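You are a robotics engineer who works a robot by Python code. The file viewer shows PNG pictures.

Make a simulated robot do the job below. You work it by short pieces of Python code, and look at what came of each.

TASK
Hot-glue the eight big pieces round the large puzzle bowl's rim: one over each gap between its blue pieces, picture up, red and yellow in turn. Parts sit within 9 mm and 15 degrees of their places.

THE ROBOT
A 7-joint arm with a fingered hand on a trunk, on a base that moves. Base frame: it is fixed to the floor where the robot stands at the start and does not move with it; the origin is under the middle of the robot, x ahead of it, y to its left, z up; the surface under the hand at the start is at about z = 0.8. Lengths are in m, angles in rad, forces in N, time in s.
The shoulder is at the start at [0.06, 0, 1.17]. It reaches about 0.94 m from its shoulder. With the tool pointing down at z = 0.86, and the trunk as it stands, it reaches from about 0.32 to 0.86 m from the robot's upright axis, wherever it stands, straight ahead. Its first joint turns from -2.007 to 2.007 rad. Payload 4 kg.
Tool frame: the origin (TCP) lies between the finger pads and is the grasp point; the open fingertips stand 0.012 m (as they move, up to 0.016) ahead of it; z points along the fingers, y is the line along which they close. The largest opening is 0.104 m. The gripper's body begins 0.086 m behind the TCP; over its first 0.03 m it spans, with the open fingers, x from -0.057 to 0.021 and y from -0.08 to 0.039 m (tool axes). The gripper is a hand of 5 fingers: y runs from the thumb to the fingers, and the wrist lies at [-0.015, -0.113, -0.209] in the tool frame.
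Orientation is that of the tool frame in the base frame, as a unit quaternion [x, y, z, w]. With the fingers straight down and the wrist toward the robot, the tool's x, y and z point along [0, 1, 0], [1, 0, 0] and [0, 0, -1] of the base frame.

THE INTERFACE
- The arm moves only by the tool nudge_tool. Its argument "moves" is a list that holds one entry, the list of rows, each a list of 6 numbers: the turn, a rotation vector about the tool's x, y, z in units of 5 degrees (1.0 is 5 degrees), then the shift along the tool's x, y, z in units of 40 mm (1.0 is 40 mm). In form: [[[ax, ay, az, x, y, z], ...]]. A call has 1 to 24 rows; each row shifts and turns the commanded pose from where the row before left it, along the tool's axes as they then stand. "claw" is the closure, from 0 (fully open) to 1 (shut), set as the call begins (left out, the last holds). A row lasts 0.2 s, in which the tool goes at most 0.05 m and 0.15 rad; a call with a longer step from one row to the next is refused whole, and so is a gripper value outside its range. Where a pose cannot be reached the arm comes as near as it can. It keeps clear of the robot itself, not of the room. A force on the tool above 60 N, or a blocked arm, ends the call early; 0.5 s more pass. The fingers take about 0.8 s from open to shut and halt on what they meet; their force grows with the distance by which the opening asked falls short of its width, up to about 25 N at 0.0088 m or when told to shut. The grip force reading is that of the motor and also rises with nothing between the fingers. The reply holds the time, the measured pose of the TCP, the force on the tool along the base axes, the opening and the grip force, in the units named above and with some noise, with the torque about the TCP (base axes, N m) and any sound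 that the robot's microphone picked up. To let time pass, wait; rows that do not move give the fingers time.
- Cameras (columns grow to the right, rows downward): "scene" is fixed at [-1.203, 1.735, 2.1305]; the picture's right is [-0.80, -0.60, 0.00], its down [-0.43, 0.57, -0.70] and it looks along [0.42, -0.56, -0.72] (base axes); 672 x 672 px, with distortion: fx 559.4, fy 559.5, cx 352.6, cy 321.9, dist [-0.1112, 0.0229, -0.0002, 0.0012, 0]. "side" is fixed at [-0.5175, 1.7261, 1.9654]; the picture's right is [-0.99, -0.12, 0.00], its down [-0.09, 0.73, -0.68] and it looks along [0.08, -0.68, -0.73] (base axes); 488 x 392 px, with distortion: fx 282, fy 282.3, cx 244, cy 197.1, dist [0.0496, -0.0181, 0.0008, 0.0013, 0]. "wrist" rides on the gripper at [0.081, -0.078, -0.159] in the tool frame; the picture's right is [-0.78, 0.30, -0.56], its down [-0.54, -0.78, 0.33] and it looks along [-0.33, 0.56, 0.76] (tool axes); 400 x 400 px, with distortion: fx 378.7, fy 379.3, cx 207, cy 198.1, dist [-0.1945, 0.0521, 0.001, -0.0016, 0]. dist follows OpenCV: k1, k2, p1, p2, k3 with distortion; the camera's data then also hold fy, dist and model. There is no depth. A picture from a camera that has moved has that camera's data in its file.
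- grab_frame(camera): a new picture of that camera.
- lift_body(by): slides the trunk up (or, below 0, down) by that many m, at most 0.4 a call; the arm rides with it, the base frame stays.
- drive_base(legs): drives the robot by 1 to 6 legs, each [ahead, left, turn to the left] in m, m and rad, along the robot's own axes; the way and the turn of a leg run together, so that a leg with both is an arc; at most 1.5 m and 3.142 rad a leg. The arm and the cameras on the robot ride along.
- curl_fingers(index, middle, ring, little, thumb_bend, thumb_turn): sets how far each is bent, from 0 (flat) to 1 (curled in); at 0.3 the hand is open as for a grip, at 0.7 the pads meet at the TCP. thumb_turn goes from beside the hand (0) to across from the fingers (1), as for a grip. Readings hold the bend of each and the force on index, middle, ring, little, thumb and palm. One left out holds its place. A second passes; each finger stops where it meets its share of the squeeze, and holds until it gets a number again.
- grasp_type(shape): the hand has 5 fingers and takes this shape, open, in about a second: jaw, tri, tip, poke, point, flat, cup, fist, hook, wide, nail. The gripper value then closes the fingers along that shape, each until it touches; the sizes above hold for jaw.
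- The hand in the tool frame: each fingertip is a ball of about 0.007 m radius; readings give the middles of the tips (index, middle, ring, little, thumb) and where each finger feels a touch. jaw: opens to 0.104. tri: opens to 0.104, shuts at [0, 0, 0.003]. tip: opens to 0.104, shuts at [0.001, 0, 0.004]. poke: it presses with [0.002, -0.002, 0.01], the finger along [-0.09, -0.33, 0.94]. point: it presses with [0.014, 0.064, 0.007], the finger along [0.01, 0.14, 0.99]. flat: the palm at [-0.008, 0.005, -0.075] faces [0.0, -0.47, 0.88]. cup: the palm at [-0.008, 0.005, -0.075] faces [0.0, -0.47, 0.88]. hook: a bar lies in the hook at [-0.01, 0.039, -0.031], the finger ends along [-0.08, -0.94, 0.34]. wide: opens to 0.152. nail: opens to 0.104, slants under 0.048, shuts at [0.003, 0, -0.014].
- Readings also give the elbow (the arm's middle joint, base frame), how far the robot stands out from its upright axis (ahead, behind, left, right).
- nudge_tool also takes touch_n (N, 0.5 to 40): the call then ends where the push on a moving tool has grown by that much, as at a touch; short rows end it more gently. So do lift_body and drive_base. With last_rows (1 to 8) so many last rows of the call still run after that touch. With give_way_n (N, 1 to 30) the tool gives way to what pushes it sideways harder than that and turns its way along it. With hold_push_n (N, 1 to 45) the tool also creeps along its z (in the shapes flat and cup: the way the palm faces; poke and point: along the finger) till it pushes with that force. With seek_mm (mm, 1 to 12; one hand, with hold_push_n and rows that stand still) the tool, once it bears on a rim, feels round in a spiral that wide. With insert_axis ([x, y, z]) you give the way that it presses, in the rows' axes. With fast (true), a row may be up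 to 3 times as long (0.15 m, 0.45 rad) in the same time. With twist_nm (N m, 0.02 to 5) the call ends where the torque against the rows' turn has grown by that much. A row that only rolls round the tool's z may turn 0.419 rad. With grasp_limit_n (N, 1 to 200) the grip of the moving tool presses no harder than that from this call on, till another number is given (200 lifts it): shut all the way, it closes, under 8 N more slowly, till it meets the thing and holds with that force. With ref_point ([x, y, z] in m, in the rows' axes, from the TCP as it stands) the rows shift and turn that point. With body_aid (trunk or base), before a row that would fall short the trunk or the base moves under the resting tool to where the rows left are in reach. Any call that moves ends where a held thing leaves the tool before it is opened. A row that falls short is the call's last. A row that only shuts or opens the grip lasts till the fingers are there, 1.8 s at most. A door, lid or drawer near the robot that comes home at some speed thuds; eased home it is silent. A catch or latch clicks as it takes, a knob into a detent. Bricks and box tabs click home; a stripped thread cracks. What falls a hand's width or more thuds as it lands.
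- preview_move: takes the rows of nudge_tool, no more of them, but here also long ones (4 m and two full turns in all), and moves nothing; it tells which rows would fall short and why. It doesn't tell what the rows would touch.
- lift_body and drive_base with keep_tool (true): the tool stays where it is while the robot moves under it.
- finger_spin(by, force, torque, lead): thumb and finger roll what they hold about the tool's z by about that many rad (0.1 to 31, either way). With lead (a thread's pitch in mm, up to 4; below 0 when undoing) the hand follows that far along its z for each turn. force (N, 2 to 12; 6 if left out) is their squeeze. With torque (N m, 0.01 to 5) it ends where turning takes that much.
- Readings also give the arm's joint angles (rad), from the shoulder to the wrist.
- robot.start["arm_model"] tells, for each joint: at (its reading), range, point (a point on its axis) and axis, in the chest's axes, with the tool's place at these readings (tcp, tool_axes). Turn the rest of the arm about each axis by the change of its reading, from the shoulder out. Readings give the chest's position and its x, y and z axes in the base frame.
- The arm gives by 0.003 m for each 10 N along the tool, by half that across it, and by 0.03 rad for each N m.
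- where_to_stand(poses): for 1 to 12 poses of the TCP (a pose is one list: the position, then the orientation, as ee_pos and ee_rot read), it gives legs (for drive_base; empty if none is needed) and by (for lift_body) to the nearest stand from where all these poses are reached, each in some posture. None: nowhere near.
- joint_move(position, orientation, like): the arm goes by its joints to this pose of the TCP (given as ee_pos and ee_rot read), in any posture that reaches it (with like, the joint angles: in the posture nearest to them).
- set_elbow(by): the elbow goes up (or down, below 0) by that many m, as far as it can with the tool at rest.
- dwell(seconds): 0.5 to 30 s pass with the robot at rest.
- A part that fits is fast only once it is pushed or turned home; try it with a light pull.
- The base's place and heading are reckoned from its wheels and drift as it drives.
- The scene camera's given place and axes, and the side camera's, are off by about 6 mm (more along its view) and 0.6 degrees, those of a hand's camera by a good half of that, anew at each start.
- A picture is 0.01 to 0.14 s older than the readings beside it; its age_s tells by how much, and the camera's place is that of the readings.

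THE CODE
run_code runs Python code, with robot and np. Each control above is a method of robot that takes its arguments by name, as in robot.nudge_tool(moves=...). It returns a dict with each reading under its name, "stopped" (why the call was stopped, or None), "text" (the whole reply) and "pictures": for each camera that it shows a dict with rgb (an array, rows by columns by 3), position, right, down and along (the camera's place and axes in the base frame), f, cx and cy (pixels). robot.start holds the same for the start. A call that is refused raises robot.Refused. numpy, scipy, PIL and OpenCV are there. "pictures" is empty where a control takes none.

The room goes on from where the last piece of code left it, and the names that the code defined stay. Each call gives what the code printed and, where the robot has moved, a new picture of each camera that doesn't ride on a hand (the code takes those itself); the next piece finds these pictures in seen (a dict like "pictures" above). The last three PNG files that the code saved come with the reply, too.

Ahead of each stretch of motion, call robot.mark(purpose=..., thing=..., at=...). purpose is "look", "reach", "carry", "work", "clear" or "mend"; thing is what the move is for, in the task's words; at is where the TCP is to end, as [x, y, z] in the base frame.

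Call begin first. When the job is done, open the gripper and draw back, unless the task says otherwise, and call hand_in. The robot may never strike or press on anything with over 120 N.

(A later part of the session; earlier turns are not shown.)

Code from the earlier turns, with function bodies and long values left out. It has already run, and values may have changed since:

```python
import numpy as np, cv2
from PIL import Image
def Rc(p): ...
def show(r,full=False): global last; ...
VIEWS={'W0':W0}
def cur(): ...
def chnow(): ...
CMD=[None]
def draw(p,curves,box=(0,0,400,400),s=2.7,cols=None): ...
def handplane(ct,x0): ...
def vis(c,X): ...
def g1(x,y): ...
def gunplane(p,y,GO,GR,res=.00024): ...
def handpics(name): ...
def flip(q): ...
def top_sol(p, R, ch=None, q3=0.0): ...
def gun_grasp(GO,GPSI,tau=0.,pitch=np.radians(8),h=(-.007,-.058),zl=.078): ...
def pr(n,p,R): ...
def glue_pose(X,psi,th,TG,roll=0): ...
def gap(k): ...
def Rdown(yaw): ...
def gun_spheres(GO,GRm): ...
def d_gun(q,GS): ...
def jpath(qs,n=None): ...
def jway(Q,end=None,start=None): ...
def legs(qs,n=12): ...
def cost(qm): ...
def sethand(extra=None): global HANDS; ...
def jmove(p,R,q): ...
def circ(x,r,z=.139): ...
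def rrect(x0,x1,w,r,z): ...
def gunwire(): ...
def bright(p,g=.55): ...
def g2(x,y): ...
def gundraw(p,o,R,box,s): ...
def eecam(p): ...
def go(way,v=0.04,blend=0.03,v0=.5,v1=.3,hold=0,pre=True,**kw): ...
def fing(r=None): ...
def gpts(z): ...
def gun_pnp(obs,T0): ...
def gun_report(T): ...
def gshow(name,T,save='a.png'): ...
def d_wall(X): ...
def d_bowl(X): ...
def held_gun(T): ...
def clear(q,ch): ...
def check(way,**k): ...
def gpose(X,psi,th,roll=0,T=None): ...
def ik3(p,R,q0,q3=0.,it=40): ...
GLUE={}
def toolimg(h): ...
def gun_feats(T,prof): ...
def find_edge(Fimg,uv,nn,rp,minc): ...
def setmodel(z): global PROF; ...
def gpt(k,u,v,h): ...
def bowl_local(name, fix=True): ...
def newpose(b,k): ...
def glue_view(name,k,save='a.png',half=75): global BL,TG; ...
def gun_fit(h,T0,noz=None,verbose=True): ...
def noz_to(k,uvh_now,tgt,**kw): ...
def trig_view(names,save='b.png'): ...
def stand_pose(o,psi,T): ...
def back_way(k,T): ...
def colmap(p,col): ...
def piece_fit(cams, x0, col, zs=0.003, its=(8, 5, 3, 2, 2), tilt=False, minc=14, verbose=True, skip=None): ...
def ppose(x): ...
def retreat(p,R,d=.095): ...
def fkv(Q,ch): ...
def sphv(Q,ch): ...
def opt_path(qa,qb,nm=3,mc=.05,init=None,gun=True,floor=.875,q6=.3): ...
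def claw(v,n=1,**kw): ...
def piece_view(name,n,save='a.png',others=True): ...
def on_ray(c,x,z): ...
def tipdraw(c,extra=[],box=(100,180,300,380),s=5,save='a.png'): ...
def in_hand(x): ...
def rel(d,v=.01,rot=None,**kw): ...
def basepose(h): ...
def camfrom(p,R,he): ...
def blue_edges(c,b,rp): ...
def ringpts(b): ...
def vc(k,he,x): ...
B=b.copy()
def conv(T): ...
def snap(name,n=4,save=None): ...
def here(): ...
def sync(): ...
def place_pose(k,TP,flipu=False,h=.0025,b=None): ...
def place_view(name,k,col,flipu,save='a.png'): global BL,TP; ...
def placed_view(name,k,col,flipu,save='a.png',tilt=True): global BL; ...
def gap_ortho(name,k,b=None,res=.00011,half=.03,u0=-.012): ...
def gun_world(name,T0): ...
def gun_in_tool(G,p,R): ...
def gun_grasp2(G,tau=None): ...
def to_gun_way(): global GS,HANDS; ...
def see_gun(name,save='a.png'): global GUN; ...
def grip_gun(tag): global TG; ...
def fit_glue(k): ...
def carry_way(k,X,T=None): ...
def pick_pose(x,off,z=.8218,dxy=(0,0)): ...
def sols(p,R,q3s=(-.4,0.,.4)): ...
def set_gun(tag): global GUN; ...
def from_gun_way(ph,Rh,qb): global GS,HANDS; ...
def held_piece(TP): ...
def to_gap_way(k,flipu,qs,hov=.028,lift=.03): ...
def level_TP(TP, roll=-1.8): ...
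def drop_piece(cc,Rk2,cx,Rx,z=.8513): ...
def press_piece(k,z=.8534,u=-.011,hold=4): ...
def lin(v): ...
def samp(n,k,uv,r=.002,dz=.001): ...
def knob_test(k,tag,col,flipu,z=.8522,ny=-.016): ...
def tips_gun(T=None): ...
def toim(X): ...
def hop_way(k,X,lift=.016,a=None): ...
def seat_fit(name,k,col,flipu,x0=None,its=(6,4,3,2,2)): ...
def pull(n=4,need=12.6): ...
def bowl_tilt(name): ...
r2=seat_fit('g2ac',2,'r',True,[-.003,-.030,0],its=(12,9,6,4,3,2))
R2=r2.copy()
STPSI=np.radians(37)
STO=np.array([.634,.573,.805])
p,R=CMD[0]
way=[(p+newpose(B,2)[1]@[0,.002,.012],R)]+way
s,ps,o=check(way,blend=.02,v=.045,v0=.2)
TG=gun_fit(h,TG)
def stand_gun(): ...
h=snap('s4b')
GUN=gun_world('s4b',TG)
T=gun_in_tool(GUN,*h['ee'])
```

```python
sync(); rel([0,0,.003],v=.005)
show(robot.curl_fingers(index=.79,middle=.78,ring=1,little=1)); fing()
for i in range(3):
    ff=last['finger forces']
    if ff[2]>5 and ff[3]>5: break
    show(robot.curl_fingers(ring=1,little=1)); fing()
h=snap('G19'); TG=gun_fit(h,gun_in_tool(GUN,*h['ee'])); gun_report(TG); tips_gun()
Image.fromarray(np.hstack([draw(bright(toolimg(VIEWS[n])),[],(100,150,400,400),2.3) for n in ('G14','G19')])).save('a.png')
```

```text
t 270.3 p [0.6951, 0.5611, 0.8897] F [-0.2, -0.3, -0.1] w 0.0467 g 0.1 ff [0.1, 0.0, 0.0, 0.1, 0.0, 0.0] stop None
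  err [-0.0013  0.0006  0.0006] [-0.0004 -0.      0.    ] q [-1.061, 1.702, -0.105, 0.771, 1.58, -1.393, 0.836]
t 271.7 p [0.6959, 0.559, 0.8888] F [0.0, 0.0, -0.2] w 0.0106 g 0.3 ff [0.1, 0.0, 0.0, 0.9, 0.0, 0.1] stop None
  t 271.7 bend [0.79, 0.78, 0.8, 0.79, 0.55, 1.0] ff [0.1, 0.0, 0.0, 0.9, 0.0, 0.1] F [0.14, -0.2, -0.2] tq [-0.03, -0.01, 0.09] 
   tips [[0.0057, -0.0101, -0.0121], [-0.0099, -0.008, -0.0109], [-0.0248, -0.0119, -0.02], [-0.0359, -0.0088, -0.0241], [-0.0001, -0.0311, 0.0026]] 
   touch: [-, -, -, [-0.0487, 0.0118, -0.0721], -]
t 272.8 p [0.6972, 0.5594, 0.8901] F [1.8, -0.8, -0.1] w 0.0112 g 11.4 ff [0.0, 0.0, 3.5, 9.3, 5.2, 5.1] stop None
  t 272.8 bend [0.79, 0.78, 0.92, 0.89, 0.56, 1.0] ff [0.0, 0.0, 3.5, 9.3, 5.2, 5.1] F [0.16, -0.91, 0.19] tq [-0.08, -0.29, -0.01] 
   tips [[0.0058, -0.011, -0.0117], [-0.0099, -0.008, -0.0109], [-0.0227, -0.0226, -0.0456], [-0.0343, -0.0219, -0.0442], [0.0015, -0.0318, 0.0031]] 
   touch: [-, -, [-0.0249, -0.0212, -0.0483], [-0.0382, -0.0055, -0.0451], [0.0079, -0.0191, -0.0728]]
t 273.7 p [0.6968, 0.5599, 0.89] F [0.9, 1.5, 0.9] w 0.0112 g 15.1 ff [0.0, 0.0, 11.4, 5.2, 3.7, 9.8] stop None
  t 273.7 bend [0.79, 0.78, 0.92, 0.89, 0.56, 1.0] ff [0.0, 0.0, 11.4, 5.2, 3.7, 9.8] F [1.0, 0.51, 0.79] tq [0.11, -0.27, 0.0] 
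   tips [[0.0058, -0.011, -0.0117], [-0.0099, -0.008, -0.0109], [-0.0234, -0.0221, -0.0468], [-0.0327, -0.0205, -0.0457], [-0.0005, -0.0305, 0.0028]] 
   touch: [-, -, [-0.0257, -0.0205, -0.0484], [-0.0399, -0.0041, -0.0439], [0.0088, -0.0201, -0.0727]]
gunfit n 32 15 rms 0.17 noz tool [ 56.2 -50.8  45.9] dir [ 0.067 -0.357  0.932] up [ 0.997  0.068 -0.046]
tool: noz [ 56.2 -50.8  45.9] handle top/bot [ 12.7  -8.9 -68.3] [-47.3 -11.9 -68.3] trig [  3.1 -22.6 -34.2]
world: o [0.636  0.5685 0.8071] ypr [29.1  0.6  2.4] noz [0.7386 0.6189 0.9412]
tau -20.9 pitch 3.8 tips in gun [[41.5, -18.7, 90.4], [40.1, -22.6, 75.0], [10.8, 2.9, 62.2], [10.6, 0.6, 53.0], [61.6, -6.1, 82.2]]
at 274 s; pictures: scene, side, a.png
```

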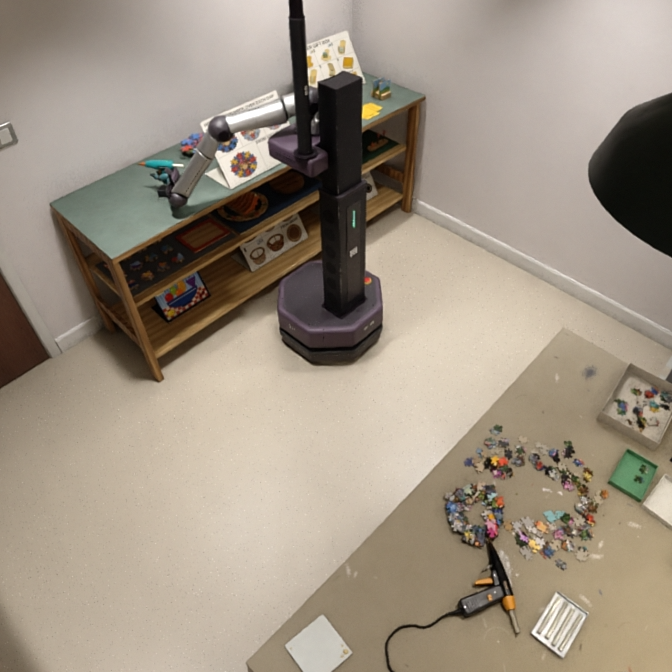

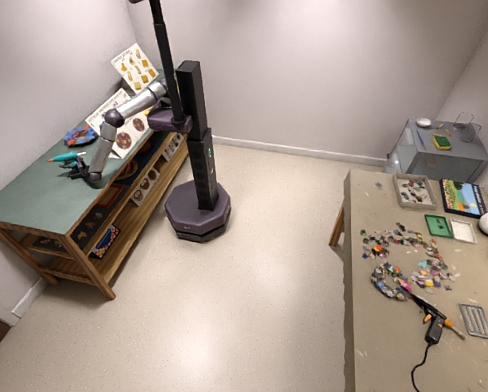

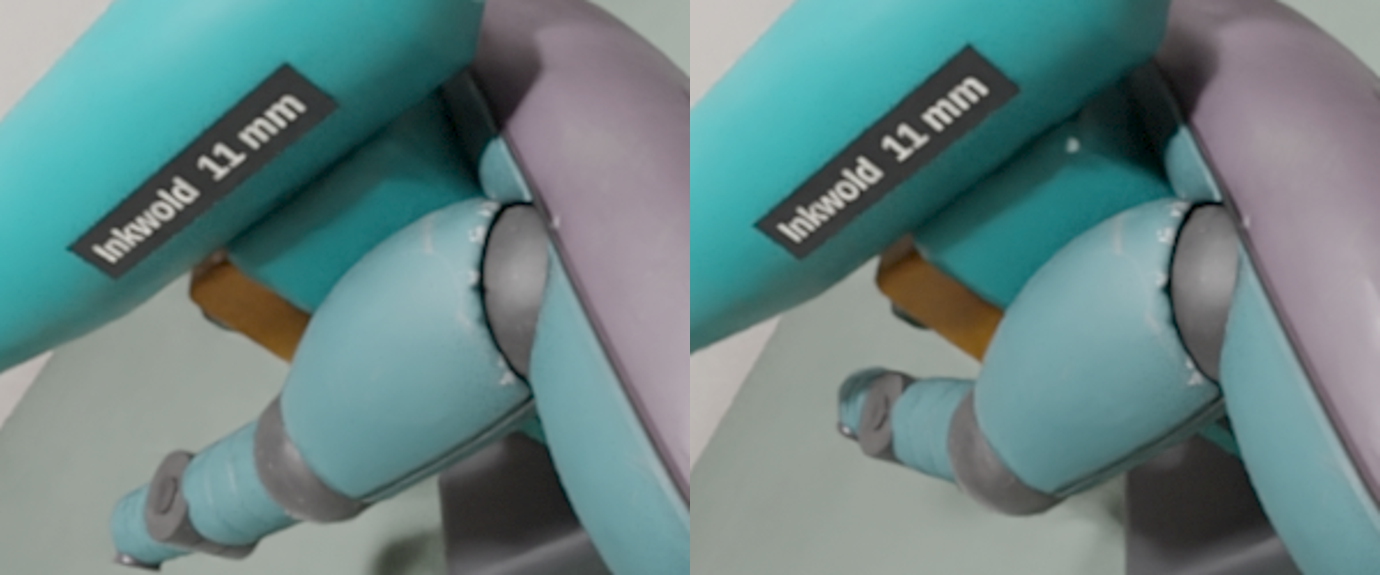

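```python
sync(); ch=chnow(); sethand(held_gun(TG))
Tp=gun_fit(VIEWS['g2n'],(TG[0],TG[1]),verbose=False)
def att_eval(k,a,pts,T):
    out=[]
    for u,v,h in pts:
        q,e=ik3(*gpose(gpt(k,u,v,h),*a,T),[-.35,1.4,.15,.8,2.1,-1.4,-1.15],.15); out.append(np.r_[e,clear(q,ch)[:2],q[3],q[5]])
    return np.array(out)
sethand(held_gun(Tp))
for a in [(11.4,95.6,11),(18,95,11),(24,94,11),(18,91,13),(26,92,12)]:
    print(a,att_eval(2,a,[(-.003,-.046,.003),(.009,.019,.006),(.029,0,.003)],Tp).round(3).tolist())
```

```text
(11.4, 95.6, 11) [[0.0, 0.033, 0.071, 0.289, -1.515], [0.0, 0.042, 0.137, 0.895, -1.37], [0.0, 0.043, 0.124, 0.732, -1.431]]
(18, 95, 11) [[0.0, 0.045, 0.08, 0.502, -1.365], [0.0, 0.038, 0.146, 0.988, -1.264], [0.0, 0.042, 0.133, 0.842, -1.317]]
(24, 94, 11) [[0.0, 0.05, 0.08, 0.649, -1.237], [0.0, 0.032, 0.146, 1.073, -1.163], [0.0, 0.036, 0.133, 0.941, -1.209]]
(18, 91, 13) [[0.0, 0.051, 0.087, 0.662, -1.259], [0.0, 0.032, 0.152, 1.082, -1.174], [0.0, 0.036, 0.14, 0.951, -1.223]]
(26, 92, 12) [[0.0, 0.051, 0.082, 0.738, -1.156], [0.0, 0.027, 0.148, 1.132, -1.092], [0.0, 0.033, 0.135, 1.008, -1.135]]
at 274 s; pictures: none, as the robot has not moved
```

```python
GLUE[2]=np.array([18,94,12.]); sethand(held_gun(TG))
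way=carry_way(2,gpt(2,-.001,.003,.015),Tp); s,ps,o=check(way,blend=.04,v=.042,v0=.4)
robot.mark(purpose='carry',thing='glue gun',at=way[-1][0].round(3).tolist())
assert o[:,1].min()>.04
go(way,blend=.04,v=.042,v0=.4); fing(); sync()
uvh=glue_view('h2a',2); tips_gun(); r2=seat_fit('h2a',2,'r',True,R2)
```

```text
18 rows; ikerr 0.0001 clear card/wall/table/bowl [0.0517 0.1246 0.0238 0.0081] q [-0.36  1.29  0.11  0.94  2.09 -1.24 -1.17] maxdq [0.07 0.1  0.04 0.12 0.08 0.07 0.2 ] q2max 1.63
t 278.1 p [0.7541, 0.2329, 0.9129] F [0.4, 0.8, -3.5] w 0.0112 g 13.6 ff [0.0, 0.0, 16.7, 1.8, 1.2, 8.1] stop None
  err [-0.0028  0.0001  0.0013] [-0.0013  0.004  -0.0009] q [-0.361, 1.283, 0.119, 0.948, 2.075, -1.244, -1.162]
   ['touch: [-, -, [-0.0266, -0.0199, -0.0468], [-0.0409, -0.0032, -0.0451], [0.0074, -0.0192, -0.0727]]']
  t 278.1 bend [0.79, 0.78, 0.92, 0.89, 0.56, 1.0] ff [0.0, 0.0, 16.7, 1.8, 1.2, 8.1] F [0.4, 0.8, -3.5] tq [-0.03, -0.17, -0.01] 
   tips [[0.0058, -0.011, -0.0117], [-0.0099, -0.008, -0.0109], [-0.0238, -0.0198, -0.0473], [-0.0334, -0.0178, -0.0456], [-0.0005, -0.0305, 0.0028]] 
   touch: [-, -, [-0.0266, -0.0199, -0.0468], [-0.0409, -0.0032, -0.0451], [0.0074, -0.0192, -0.0727]]
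gunfit n 32 15 rms 0.56 noz tool [ 52.4 -48.9  47.3] dir [ 0.037 -0.336  0.941] up [ 0.995  0.1   -0.004]
bowl local d(mm) [-0.6 -0.7  0.6] dphi 0.04 n 535 med 0.34
nozzle in gap frame (u,v,h) mm [-11.5   7.5  10.9]
tau -19.7 pitch 2.1 tips in gun [[42.8, -19.9, 93.0], [42.0, -24.4, 77.7], [11.1, -2.4, 62.8], [11.7, -5.7, 53.5], [62.8, -7.1, 84.8]]
piece r [0.8177 0.2987 0.8408] ypr [-83.8   0.    0. ] n [35] med 0.24
seat (u,v) mm [ -2.6 -29.6] yaw -2.6
at 278 s; pictures: scene, side, a.png, b.png
```

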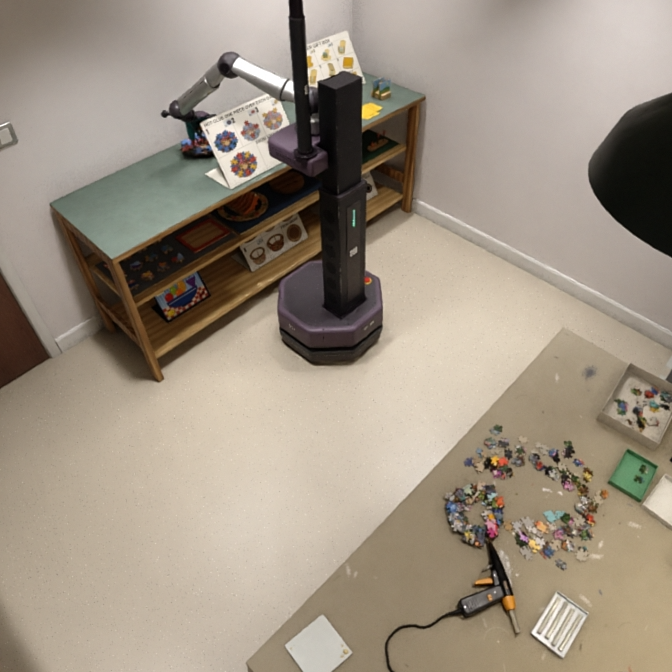

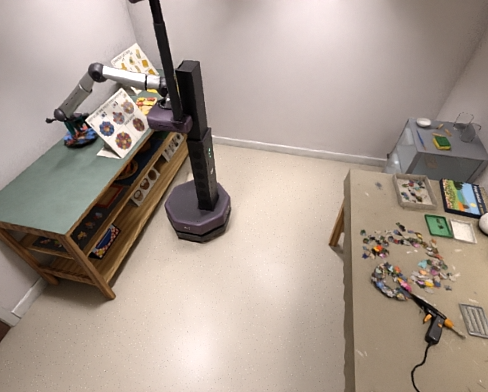

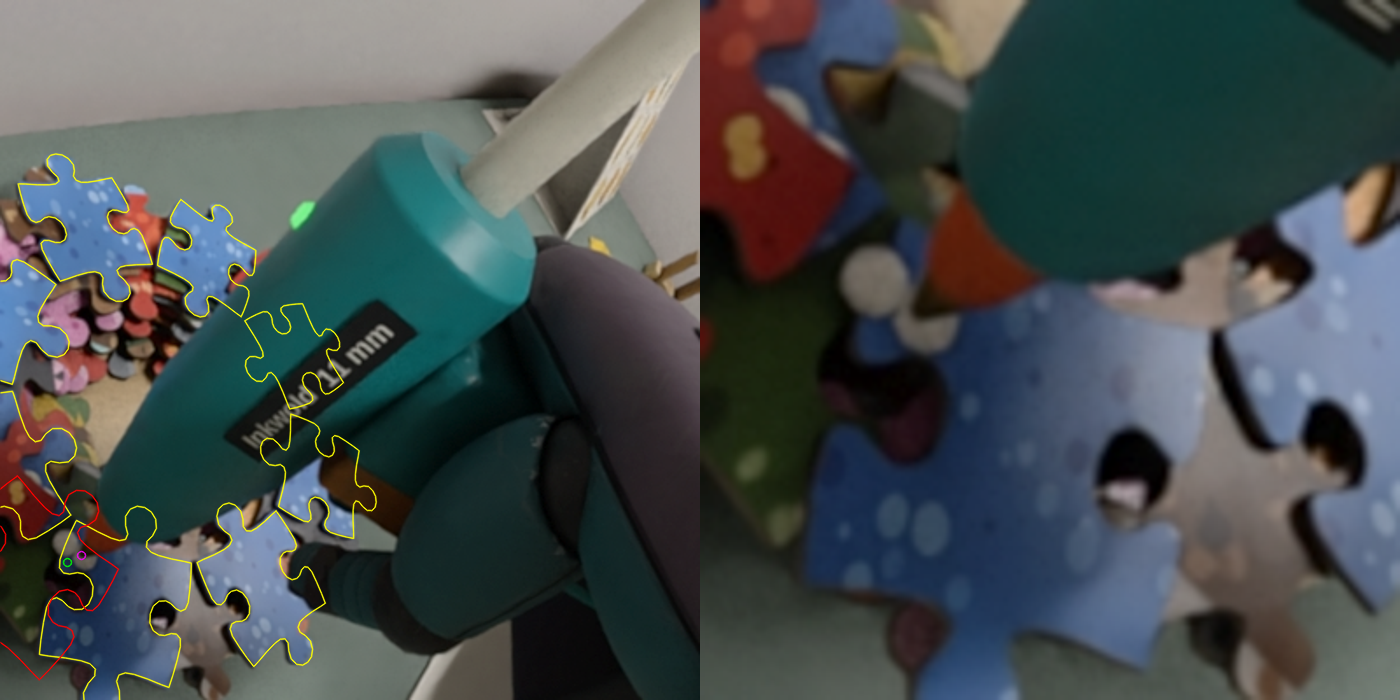

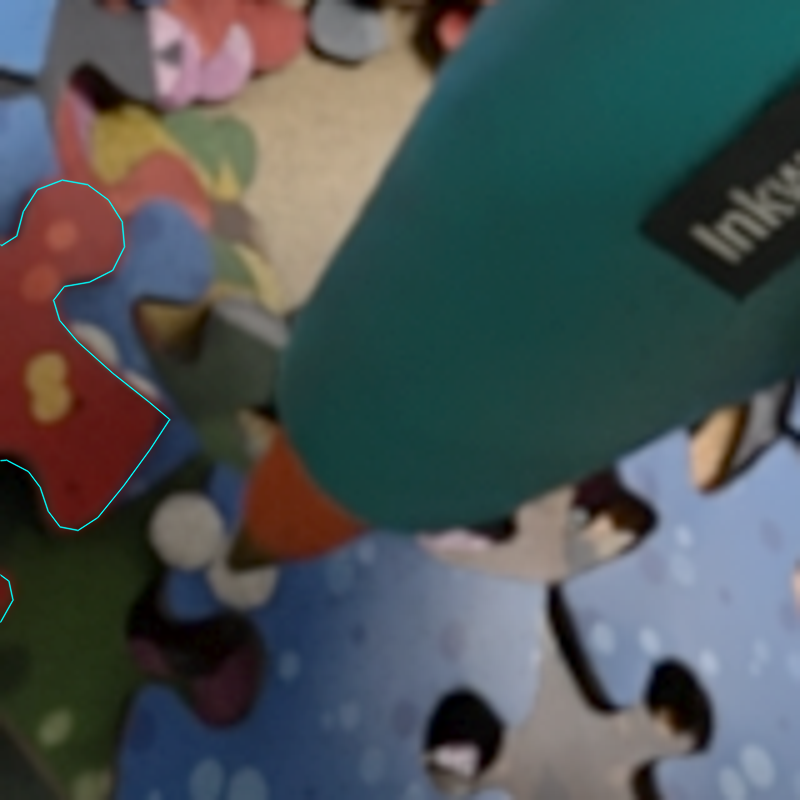

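```python
tgt=np.array([-.006,.006,.0055])
robot.mark(purpose='work',thing='glue on gap 2',at=(CMD[0][0]+newpose(B,2)[1]@(tgt-uvh)).round(3).tolist())
noz_to(2,uvh,tgt,v=.008,v0=.8,v1=.5)
show(robot.curl_fingers(index=1,middle=1,little=.87)); fing()
uvh=glue_view('h2b',2); tips_gun(); trig_view(['h2a','g2n','h2b'])
```

```text
t 279.2 p [0.7555, 0.2389, 0.9069] F [0.4, -0.6, -4.1] w 0.0112 g 14.0 ff [0.0, 0.0, 16.7, 1.8, 1.2, 8.2] stop None
  err [ 0.0002  0.0002 -0.0001] [0.0012 0.     0.0006] q [-0.368, 1.3, 0.122, 0.927, 2.077, -1.251, -1.161]
   ['touch: [-, -, [-0.0264, -0.02, -0.0468], [-0.0403, -0.0028, -0.0445], [0.0083, -0.0191, -0.0732]]']
t 280.1 p [0.7555, 0.2392, 0.9068] F [-0.4, 0.4, -3.6] w 0.0169 g 15.9 ff [0.1, 8.3, 10.1, 0.0, 6.5, 7.3] stop None
  t 280.1 bend [0.85, 0.85, 0.92, 0.87, 0.42, 1.0] ff [0.1, 8.3, 10.1, 0.0, 6.5, 7.3] F [-0.35, -0.17, -3.57] tq [-0.04, -0.14, 0.04] 
   tips [[0.0039, -0.0174, -0.0253], [-0.0092, -0.0188, -0.0264], [-0.0244, -0.0211, -0.0466], [-0.0328, -0.0169, -0.0413], [0.001, -0.0314, 0.0028]] 
   touch: [-, [-0.009, -0.0183, -0.0302], [-0.026, -0.0176, -0.0468], -, [0.005, -0.0227, -0.0654]]
gunfit n 32 15 rms 0.52 noz tool [ 57.6 -59.4  39.7] dir [ 0.082 -0.431  0.898] up [ 0.994  0.1   -0.042]
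bowl local d(mm) [-1.2 -0.3  0.2] dphi 0.07 n 508 med 0.32
nozzle in gap frame (u,v,h) mm [ 6.9  2.6 10.3]
tau -25.7 pitch 4.7 tips in gun [[31.8, -13.1, 89.0], [30.4, -12.3, 75.9], [12.0, -2.5, 61.4], [14.2, -9.2, 53.2], [62.9, -13.0, 83.5]]
at 280 s; pictures: scene, side, a.png, b.png
```

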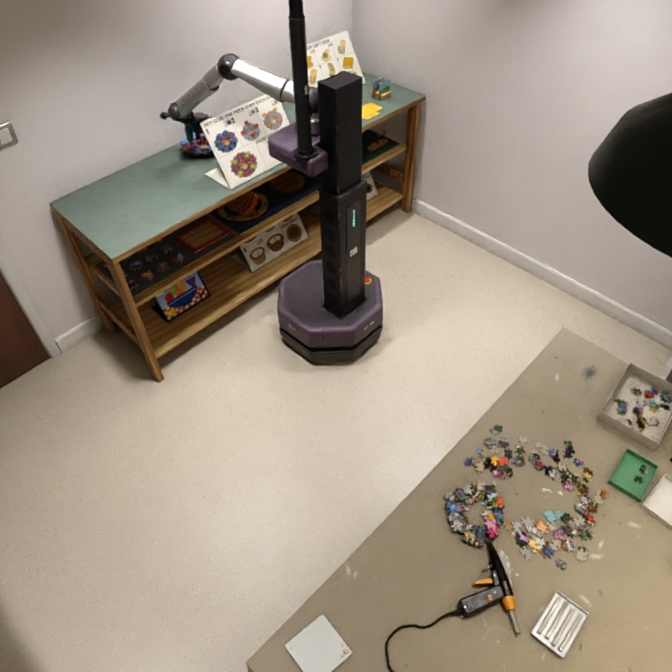

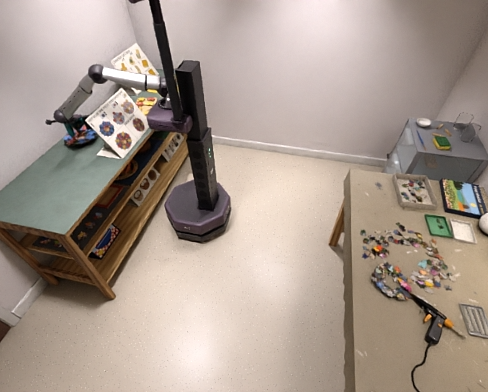

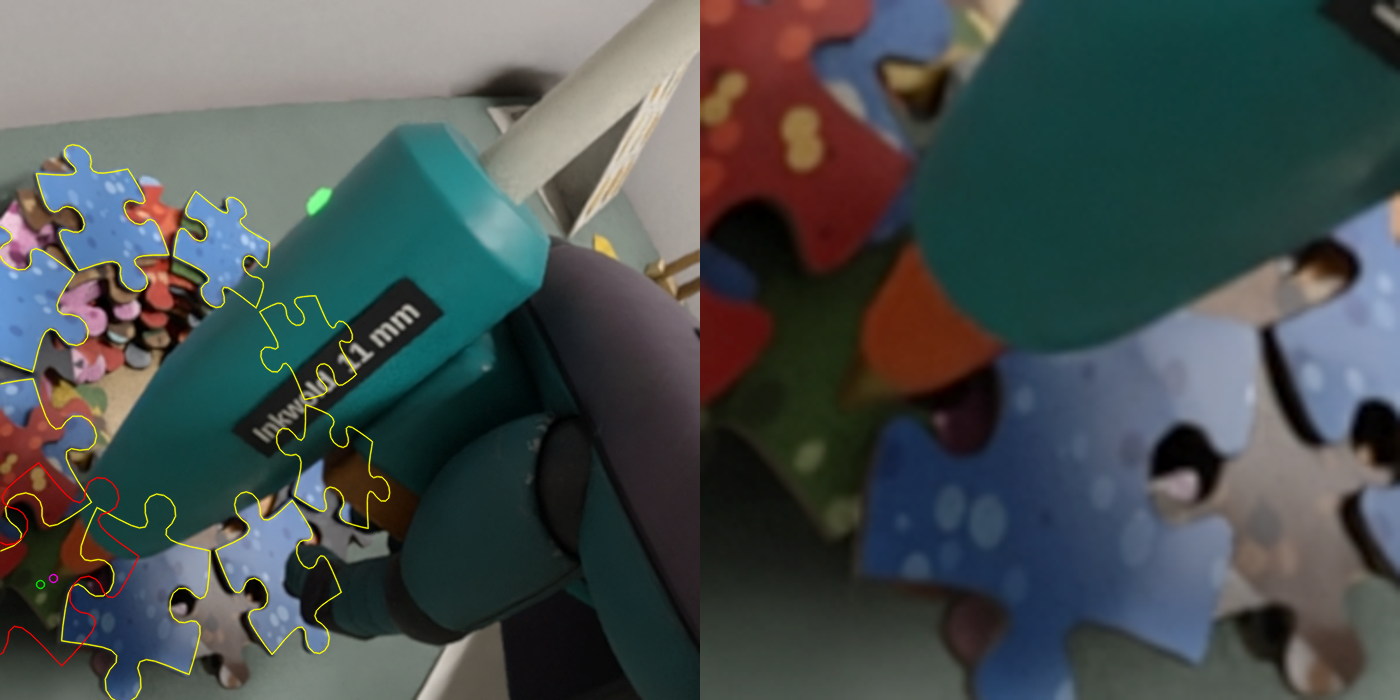

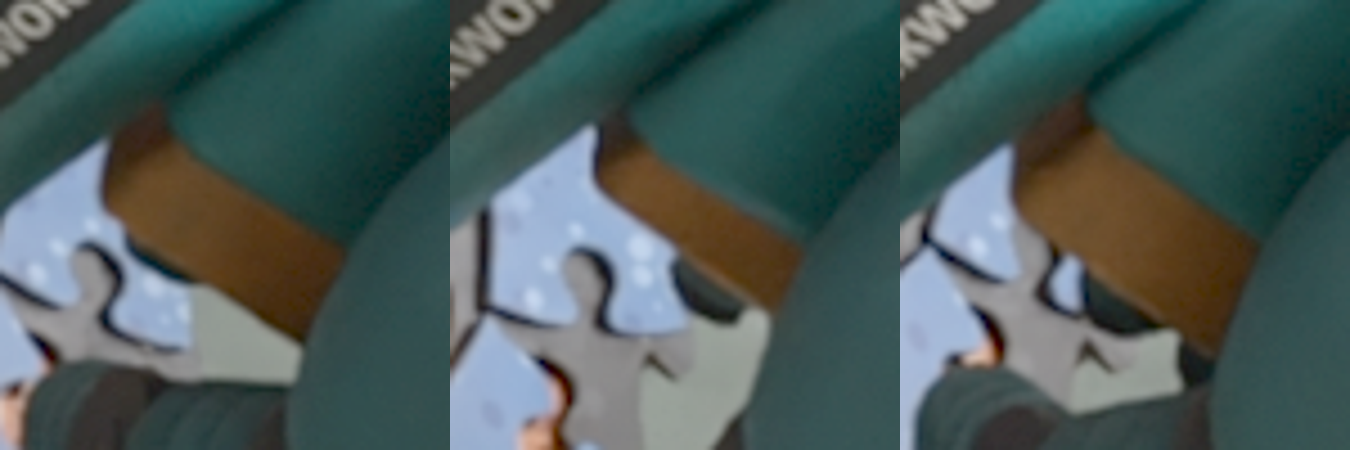

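```python
noz_to(2,uvh,[.002,.003,.0075],v=.008,v0=.9,v1=.7)
show(robot.curl_fingers(index=1,middle=1,ring=.93)); fing()
uvh=glue_view('h2c',2); tips_gun(); trig_view(['h2a','g2n','h2c'])
```

```text
t 280.9 p [0.7566, 0.2332, 0.9044] F [-0.7, -0.8, -4.0] w 0.0191 g 18.0 ff [3.2, 6.8, 9.7, 0.5, 5.9, 9.1] stop None
  err [ 0.0009 -0.0006  0.0001] [0.0012 0.     0.0006] q [-0.361, 1.302, 0.12, 0.93, 2.072, -1.243, -1.159]
   ['touch: [[0.0025, -0.0172, -0.0318], [-0.0087, -0.018, -0.0321], [-0.0263, -0.018, -0.0465], [-0.037, -0.0041, -0.0397], [0.0052, -0.0231, -0.0657]]']
t 282.4 p [0.7566, 0.2331, 0.9044] F [0.3, -0.7, -3.4] w 0.0205 g 23.0 ff [4.6, 6.0, 13.7, 0.1, 5.6, 16.0] stop None
  t 282.4 bend [0.86, 0.86, 0.91, 0.87, 0.43, 1.0] ff [4.6, 6.0, 13.7, 0.1, 5.6, 16.0] F [-0.06, 0.04, -3.68] tq [-0.04, -0.14, 0.01] 
   tips [[0.0035, -0.0164, -0.029], [-0.0089, -0.0184, -0.0294], [-0.0239, -0.0171, -0.0462], [-0.0332, -0.0168, -0.0412], [0.001, -0.0314, 0.0028]] 
   touch: [[0.0031, -0.016, -0.0335], [-0.01, -0.0171, -0.0332], [-0.0248, -0.0154, -0.0499], -, [0.0059, -0.0214, -0.0664]]
gunfit n 32 15 rms 0.50 noz tool [ 57.7 -58.4  39.3] dir [ 0.082 -0.427  0.901] up [ 0.994  0.106 -0.04 ]
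bowl local d(mm) [ 0.4 -1.1 -0.1] dphi 0.06 n 518 med 0.36
nozzle in gap frame (u,v,h) mm [1.3 2.5 8.7]
tau -25.3 pitch 4.7 tips in gun [[28.9, -12.5, 88.7], [28.4, -11.5, 76.1], [11.5, -6.6, 62.0], [15.1, -9.7, 52.6], [63.7, -13.0, 83.3]]
at 282 s; pictures: scene, side, a.png, b.png
```

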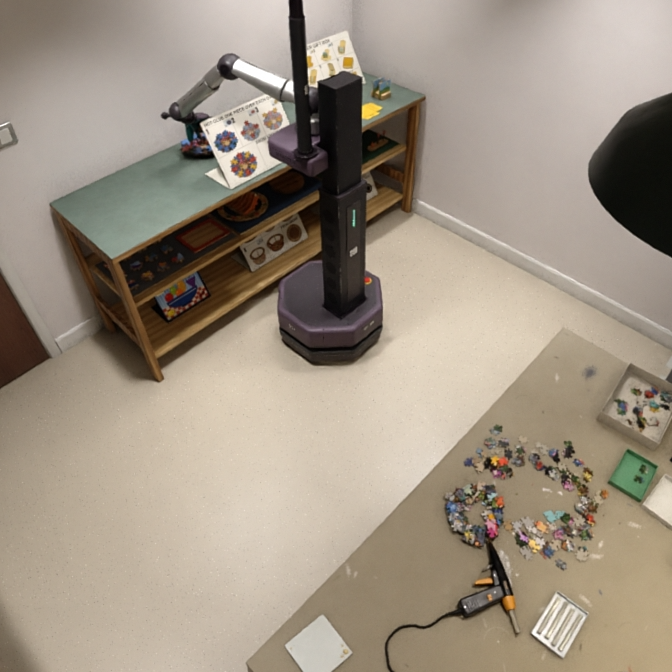

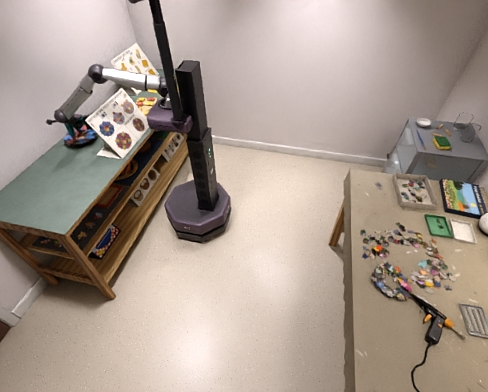

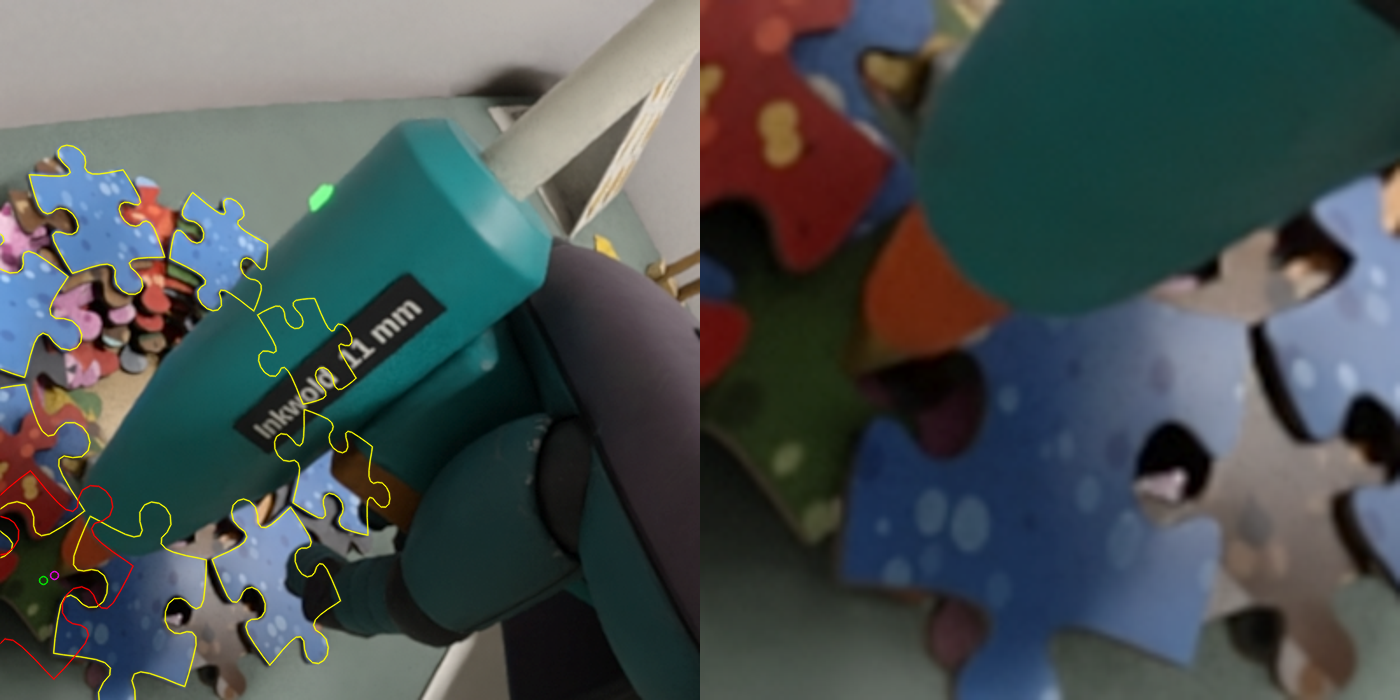

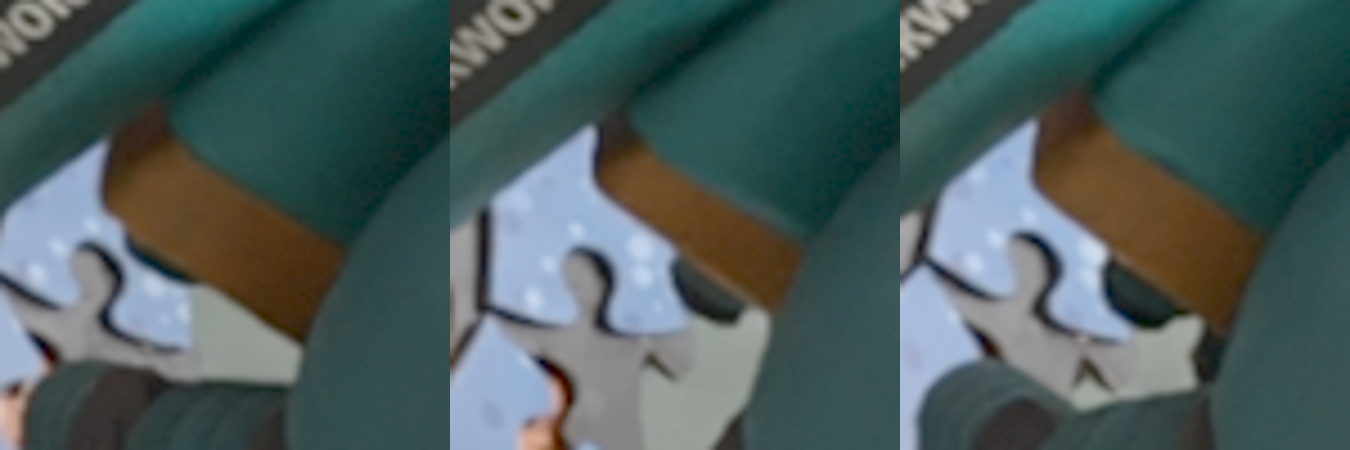

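```python
import inspect
robot.mark(purpose='work',thing='lay hot glue on the rim at the gap',at=cur()[0].round(3).tolist())
show(robot.curl_fingers(index=1,middle=1)); fing()
uvh=glue_view('x2a',2); gun_report(TG); trig_view(['h2a','g2n','x2a'])
```

```text
t 283.3 p [0.7566, 0.2331, 0.9044] F [-0.5, 0.8, -3.0] w 0.0219 g 25.3 ff [5.2, 7.1, 15.4, 0.0, 6.2, 17.5] stop None
  t 283.3 bend [0.87, 0.87, 0.91, 0.87, 0.44, 1.0] ff [5.2, 7.1, 15.4, 0.0, 6.2, 17.5] F [0.31, 0.06, -3.97] tq [-0.06, -0.17, 0.0] 
   tips [[0.0042, -0.0165, -0.03], [-0.0084, -0.0191, -0.0302], [-0.0239, -0.0171, -0.0462], [-0.0318, -0.0169, -0.0435], [0.001, -0.0314, 0.0028]] 
   touch: [[0.0038, -0.0157, -0.0346], [-0.0101, -0.0171, -0.0342], [-0.0257, -0.0156, -0.0476], -, [0.0058, -0.0231, -0.0656]]
gunfit n 32 15 rms 0.50 noz tool [ 58.  -59.2  38.9] dir [ 0.085 -0.435  0.896] up [ 0.993  0.111 -0.041]
bowl local d(mm) [ 0.4 -1.1 -0. ] dphi 0.05 n 506 med 0.35
nozzle in gap frame (u,v,h) mm [2.1 2.4 8.8]
tool: noz [ 58.  -59.2  38.9] handle top/bot [ 12.3  -9.  -71.1] [-47.5 -14.4 -71.3] trig [  3.5 -26.  -38.3]
world: o [0.6705 0.239  0.9659] ypr [122.   75.8 107.3] noz [0.7861 0.2978 0.8467]
at 283 s; pictures: scene, side, a.png, b.png
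```

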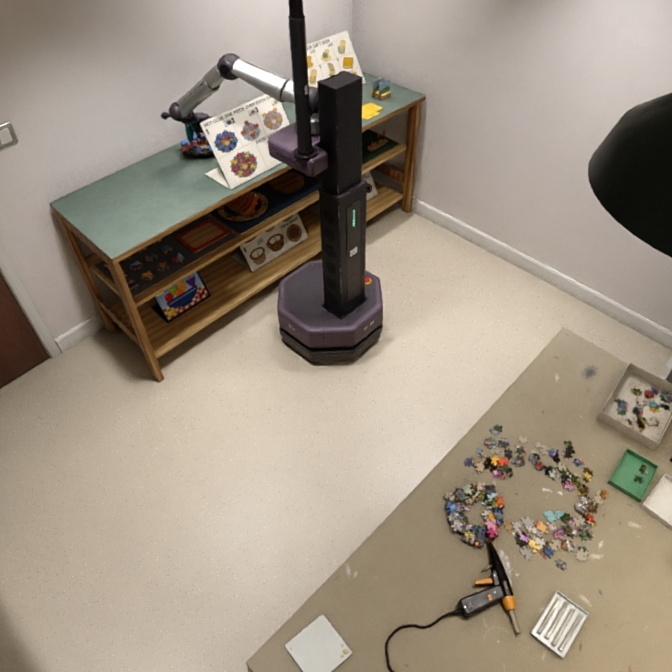

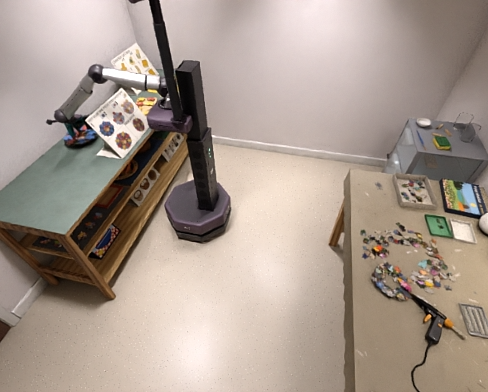

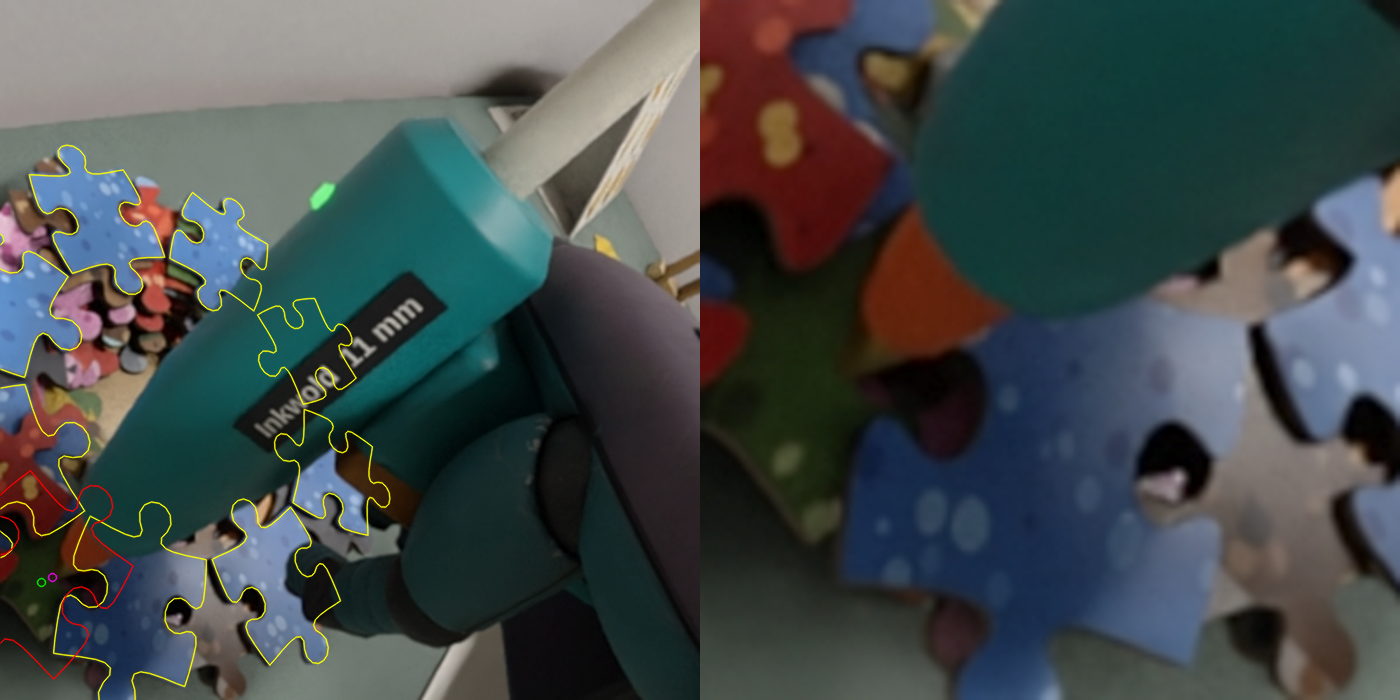

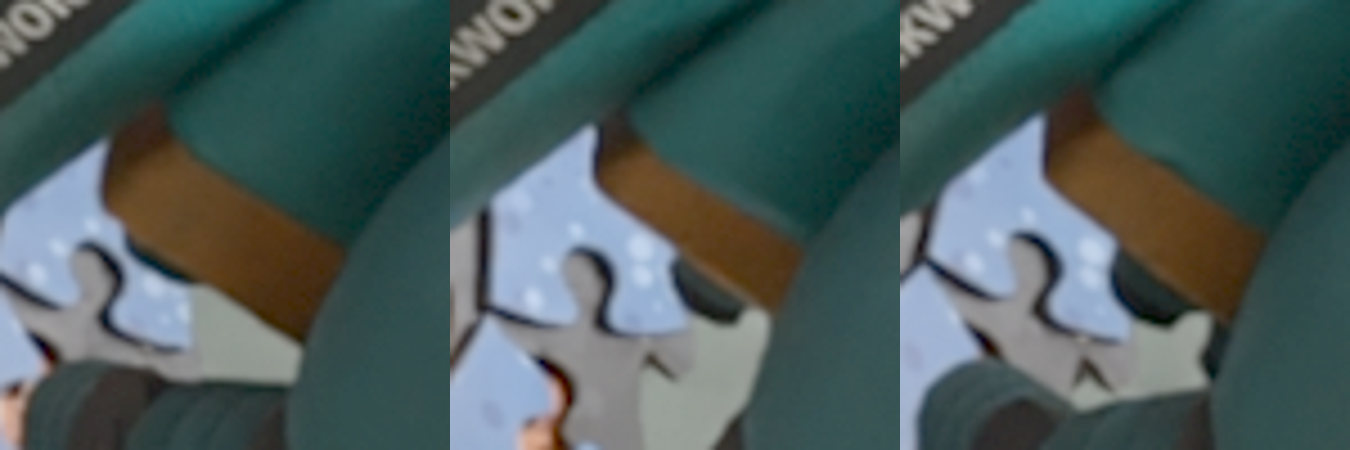

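```python
show(robot.curl_fingers(index=1,middle=1)); fing()
uvh=glue_view('x2b',2); gun_report(TG); trig_view(['x2a','g2n','x2b'])
```

```text
t 284.2 p [0.7566, 0.2331, 0.9044] F [0.4, 0.2, -3.1] w 0.0227 g 27.2 ff [7.2, 6.3, 15.9, 0.1, 5.9, 19.4] stop None
  t 284.2 bend [0.87, 0.87, 0.91, 0.87, 0.44, 1.0] ff [7.2, 6.3, 15.9, 0.1, 5.9, 19.4] F [0.23, -0.11, -3.62] tq [-0.08, -0.15, 0.01] 
   tips [[0.0046, -0.0157, -0.0316], [-0.0094, -0.019, -0.0307], [-0.0239, -0.0171, -0.0462], [-0.0318, -0.0169, -0.0435], [0.001, -0.0314, 0.0028]] 
   touch: [[0.004, -0.0148, -0.0354], [-0.0103, -0.0173, -0.035], [-0.0254, -0.0144, -0.0482], -, [0.0058, -0.0225, -0.0656]]
gunfit n 32 15 rms 0.51 noz tool [ 58.6 -59.   38.9] dir [ 0.09  -0.435  0.896] up [ 0.993  0.11  -0.046]
bowl local d(mm) [ 0.4 -1.1 -0.1] dphi 0.05 n 513 med 0.35
nozzle in gap frame (u,v,h) mm [2.1 1.8 8.9]
tool: noz [ 58.6 -59.   38.9] handle top/bot [ 12.4  -8.9 -70.9] [-47.5 -14.2 -70.8] trig [  3.7 -25.9 -38.1]
world: o [0.6706 0.2387 0.9653] ypr [121.1  75.9 106.3] noz [0.7867 0.2978 0.8467]
at 284 s; pictures: scene, side, a.png, b.png
```

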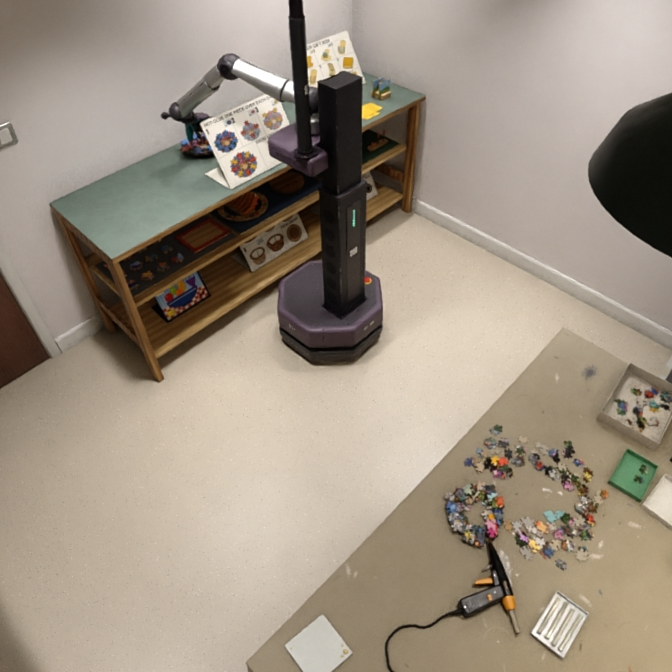

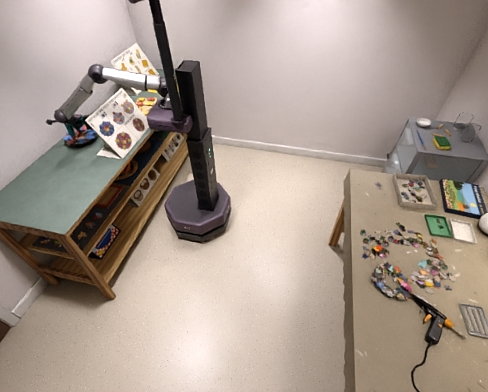

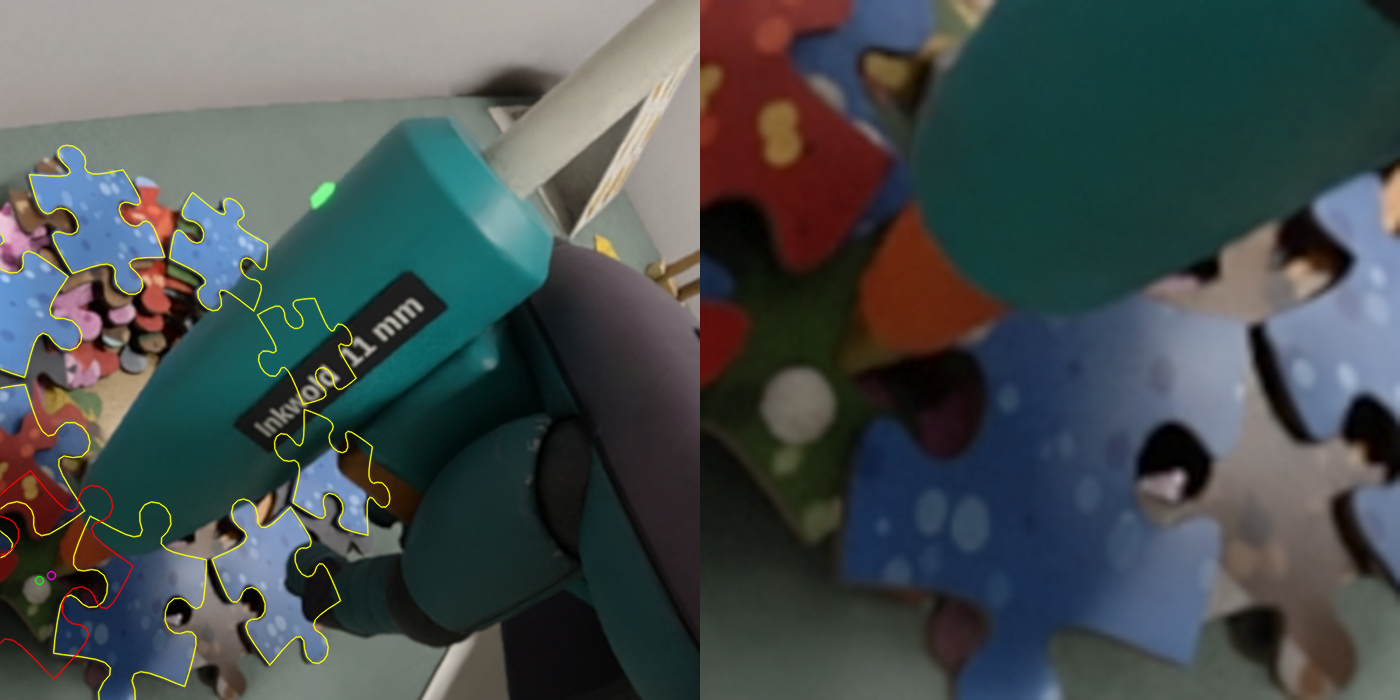

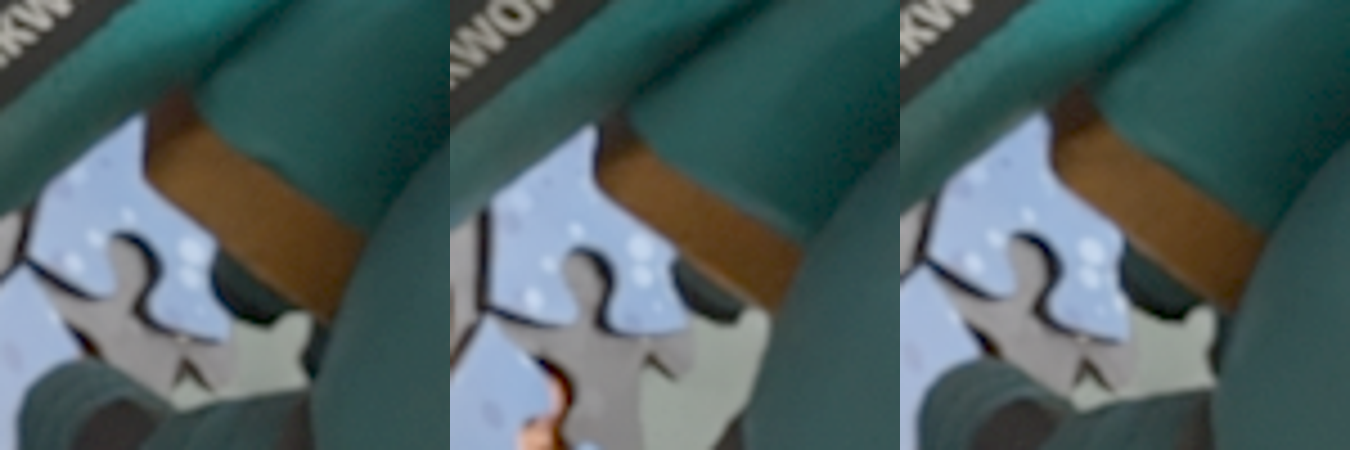

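```python
mm=lambda a: np.array(a,float)*1e-3
T_GLUE0=last['clock']
noz_to(2,uvh,mm([[-1,-6,6.8],[.3,-14,6.6],[-1,-6,6.6],[-9.5,-1,6.6],[-10.5,8.5,6.6],[2,16,6.6],[9,18.5,6.6]]),v=.0042,blend=.002,v0=1,v1=.8,pre=False)
show(robot.curl_fingers(index=.861,middle=.861)); fing()
uvh=glue_view('x2c',2); gun_report(TG); trig_view(['h2a','x2b','x2c'])
```

```text
t 287.8 p [0.7384, 0.2365, 0.9024] F [-0.6, -0.6, -3.3] w 0.0227 g 27.6 ff [7.2, 6.3, 16.0, 0.0, 5.7, 19.5] stop None
  err [ 0.0002 -0.0015  0.0004] [-0.0003 -0.0023  0.0009] q [-0.382, 1.267, 0.101, 1.018, 2.082, -1.216, -1.107]
   ['touch: [[0.0047, -0.0152, -0.0357], [-0.0097, -0.0179, -0.0347], [-0.0267, -0.0143, -0.0484], -, [0.0062, -0.0218, -0.0663]]']
t 289.3 p [0.7383, 0.237, 0.9023] F [0.3, -0.6, -4.2] w 0.023 g 24.0 ff [6.8, 6.5, 14.2, 0.0, 10.6, 10.9] stop None
  t 289.3 bend [0.87, 0.86, 0.91, 0.87, 0.44, 1.0] ff [6.8, 6.5, 14.2, 0.0, 10.6, 10.9] F [0.06, 0.03, -3.62] tq [-0.08, -0.17, -0.04] 
   tips [[0.0044, -0.0152, -0.0304], [-0.0101, -0.0179, -0.0286], [-0.0239, -0.0171, -0.0462], [-0.0323, -0.0169, -0.0427], [0.0011, -0.0327, 0.0023]] 
   touch: [[0.0038, -0.02, -0.0334], [-0.0107, -0.0196, -0.032], [-0.0256, -0.0159, -0.0479], -, [0.0045, -0.0233, -0.0647]]
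gunfit n 32 15 rms 0.53 noz tool [ 59.  -64.5  36.5] dir [ 0.095 -0.475  0.875] up [ 0.992  0.117 -0.044]
bowl local d(mm) [-0.6 -0.9 -0.2] dphi 0.03 n 436 med 0.30
nozzle in gap frame (u,v,h) mm [14.9 19.   7.9]
tool: noz [ 59.  -64.5  36.5] handle top/bot [ 12.2  -9.5 -70.7] [-47.6 -15.1 -70.7] trig [  3.7 -28.  -38.7]
world: o [0.6516 0.2442 0.9631] ypr [118.2  73.3 103.9] noz [0.7669 0.3074 0.8457]
at 289 s; pictures: scene, side, a.png, b.png
```

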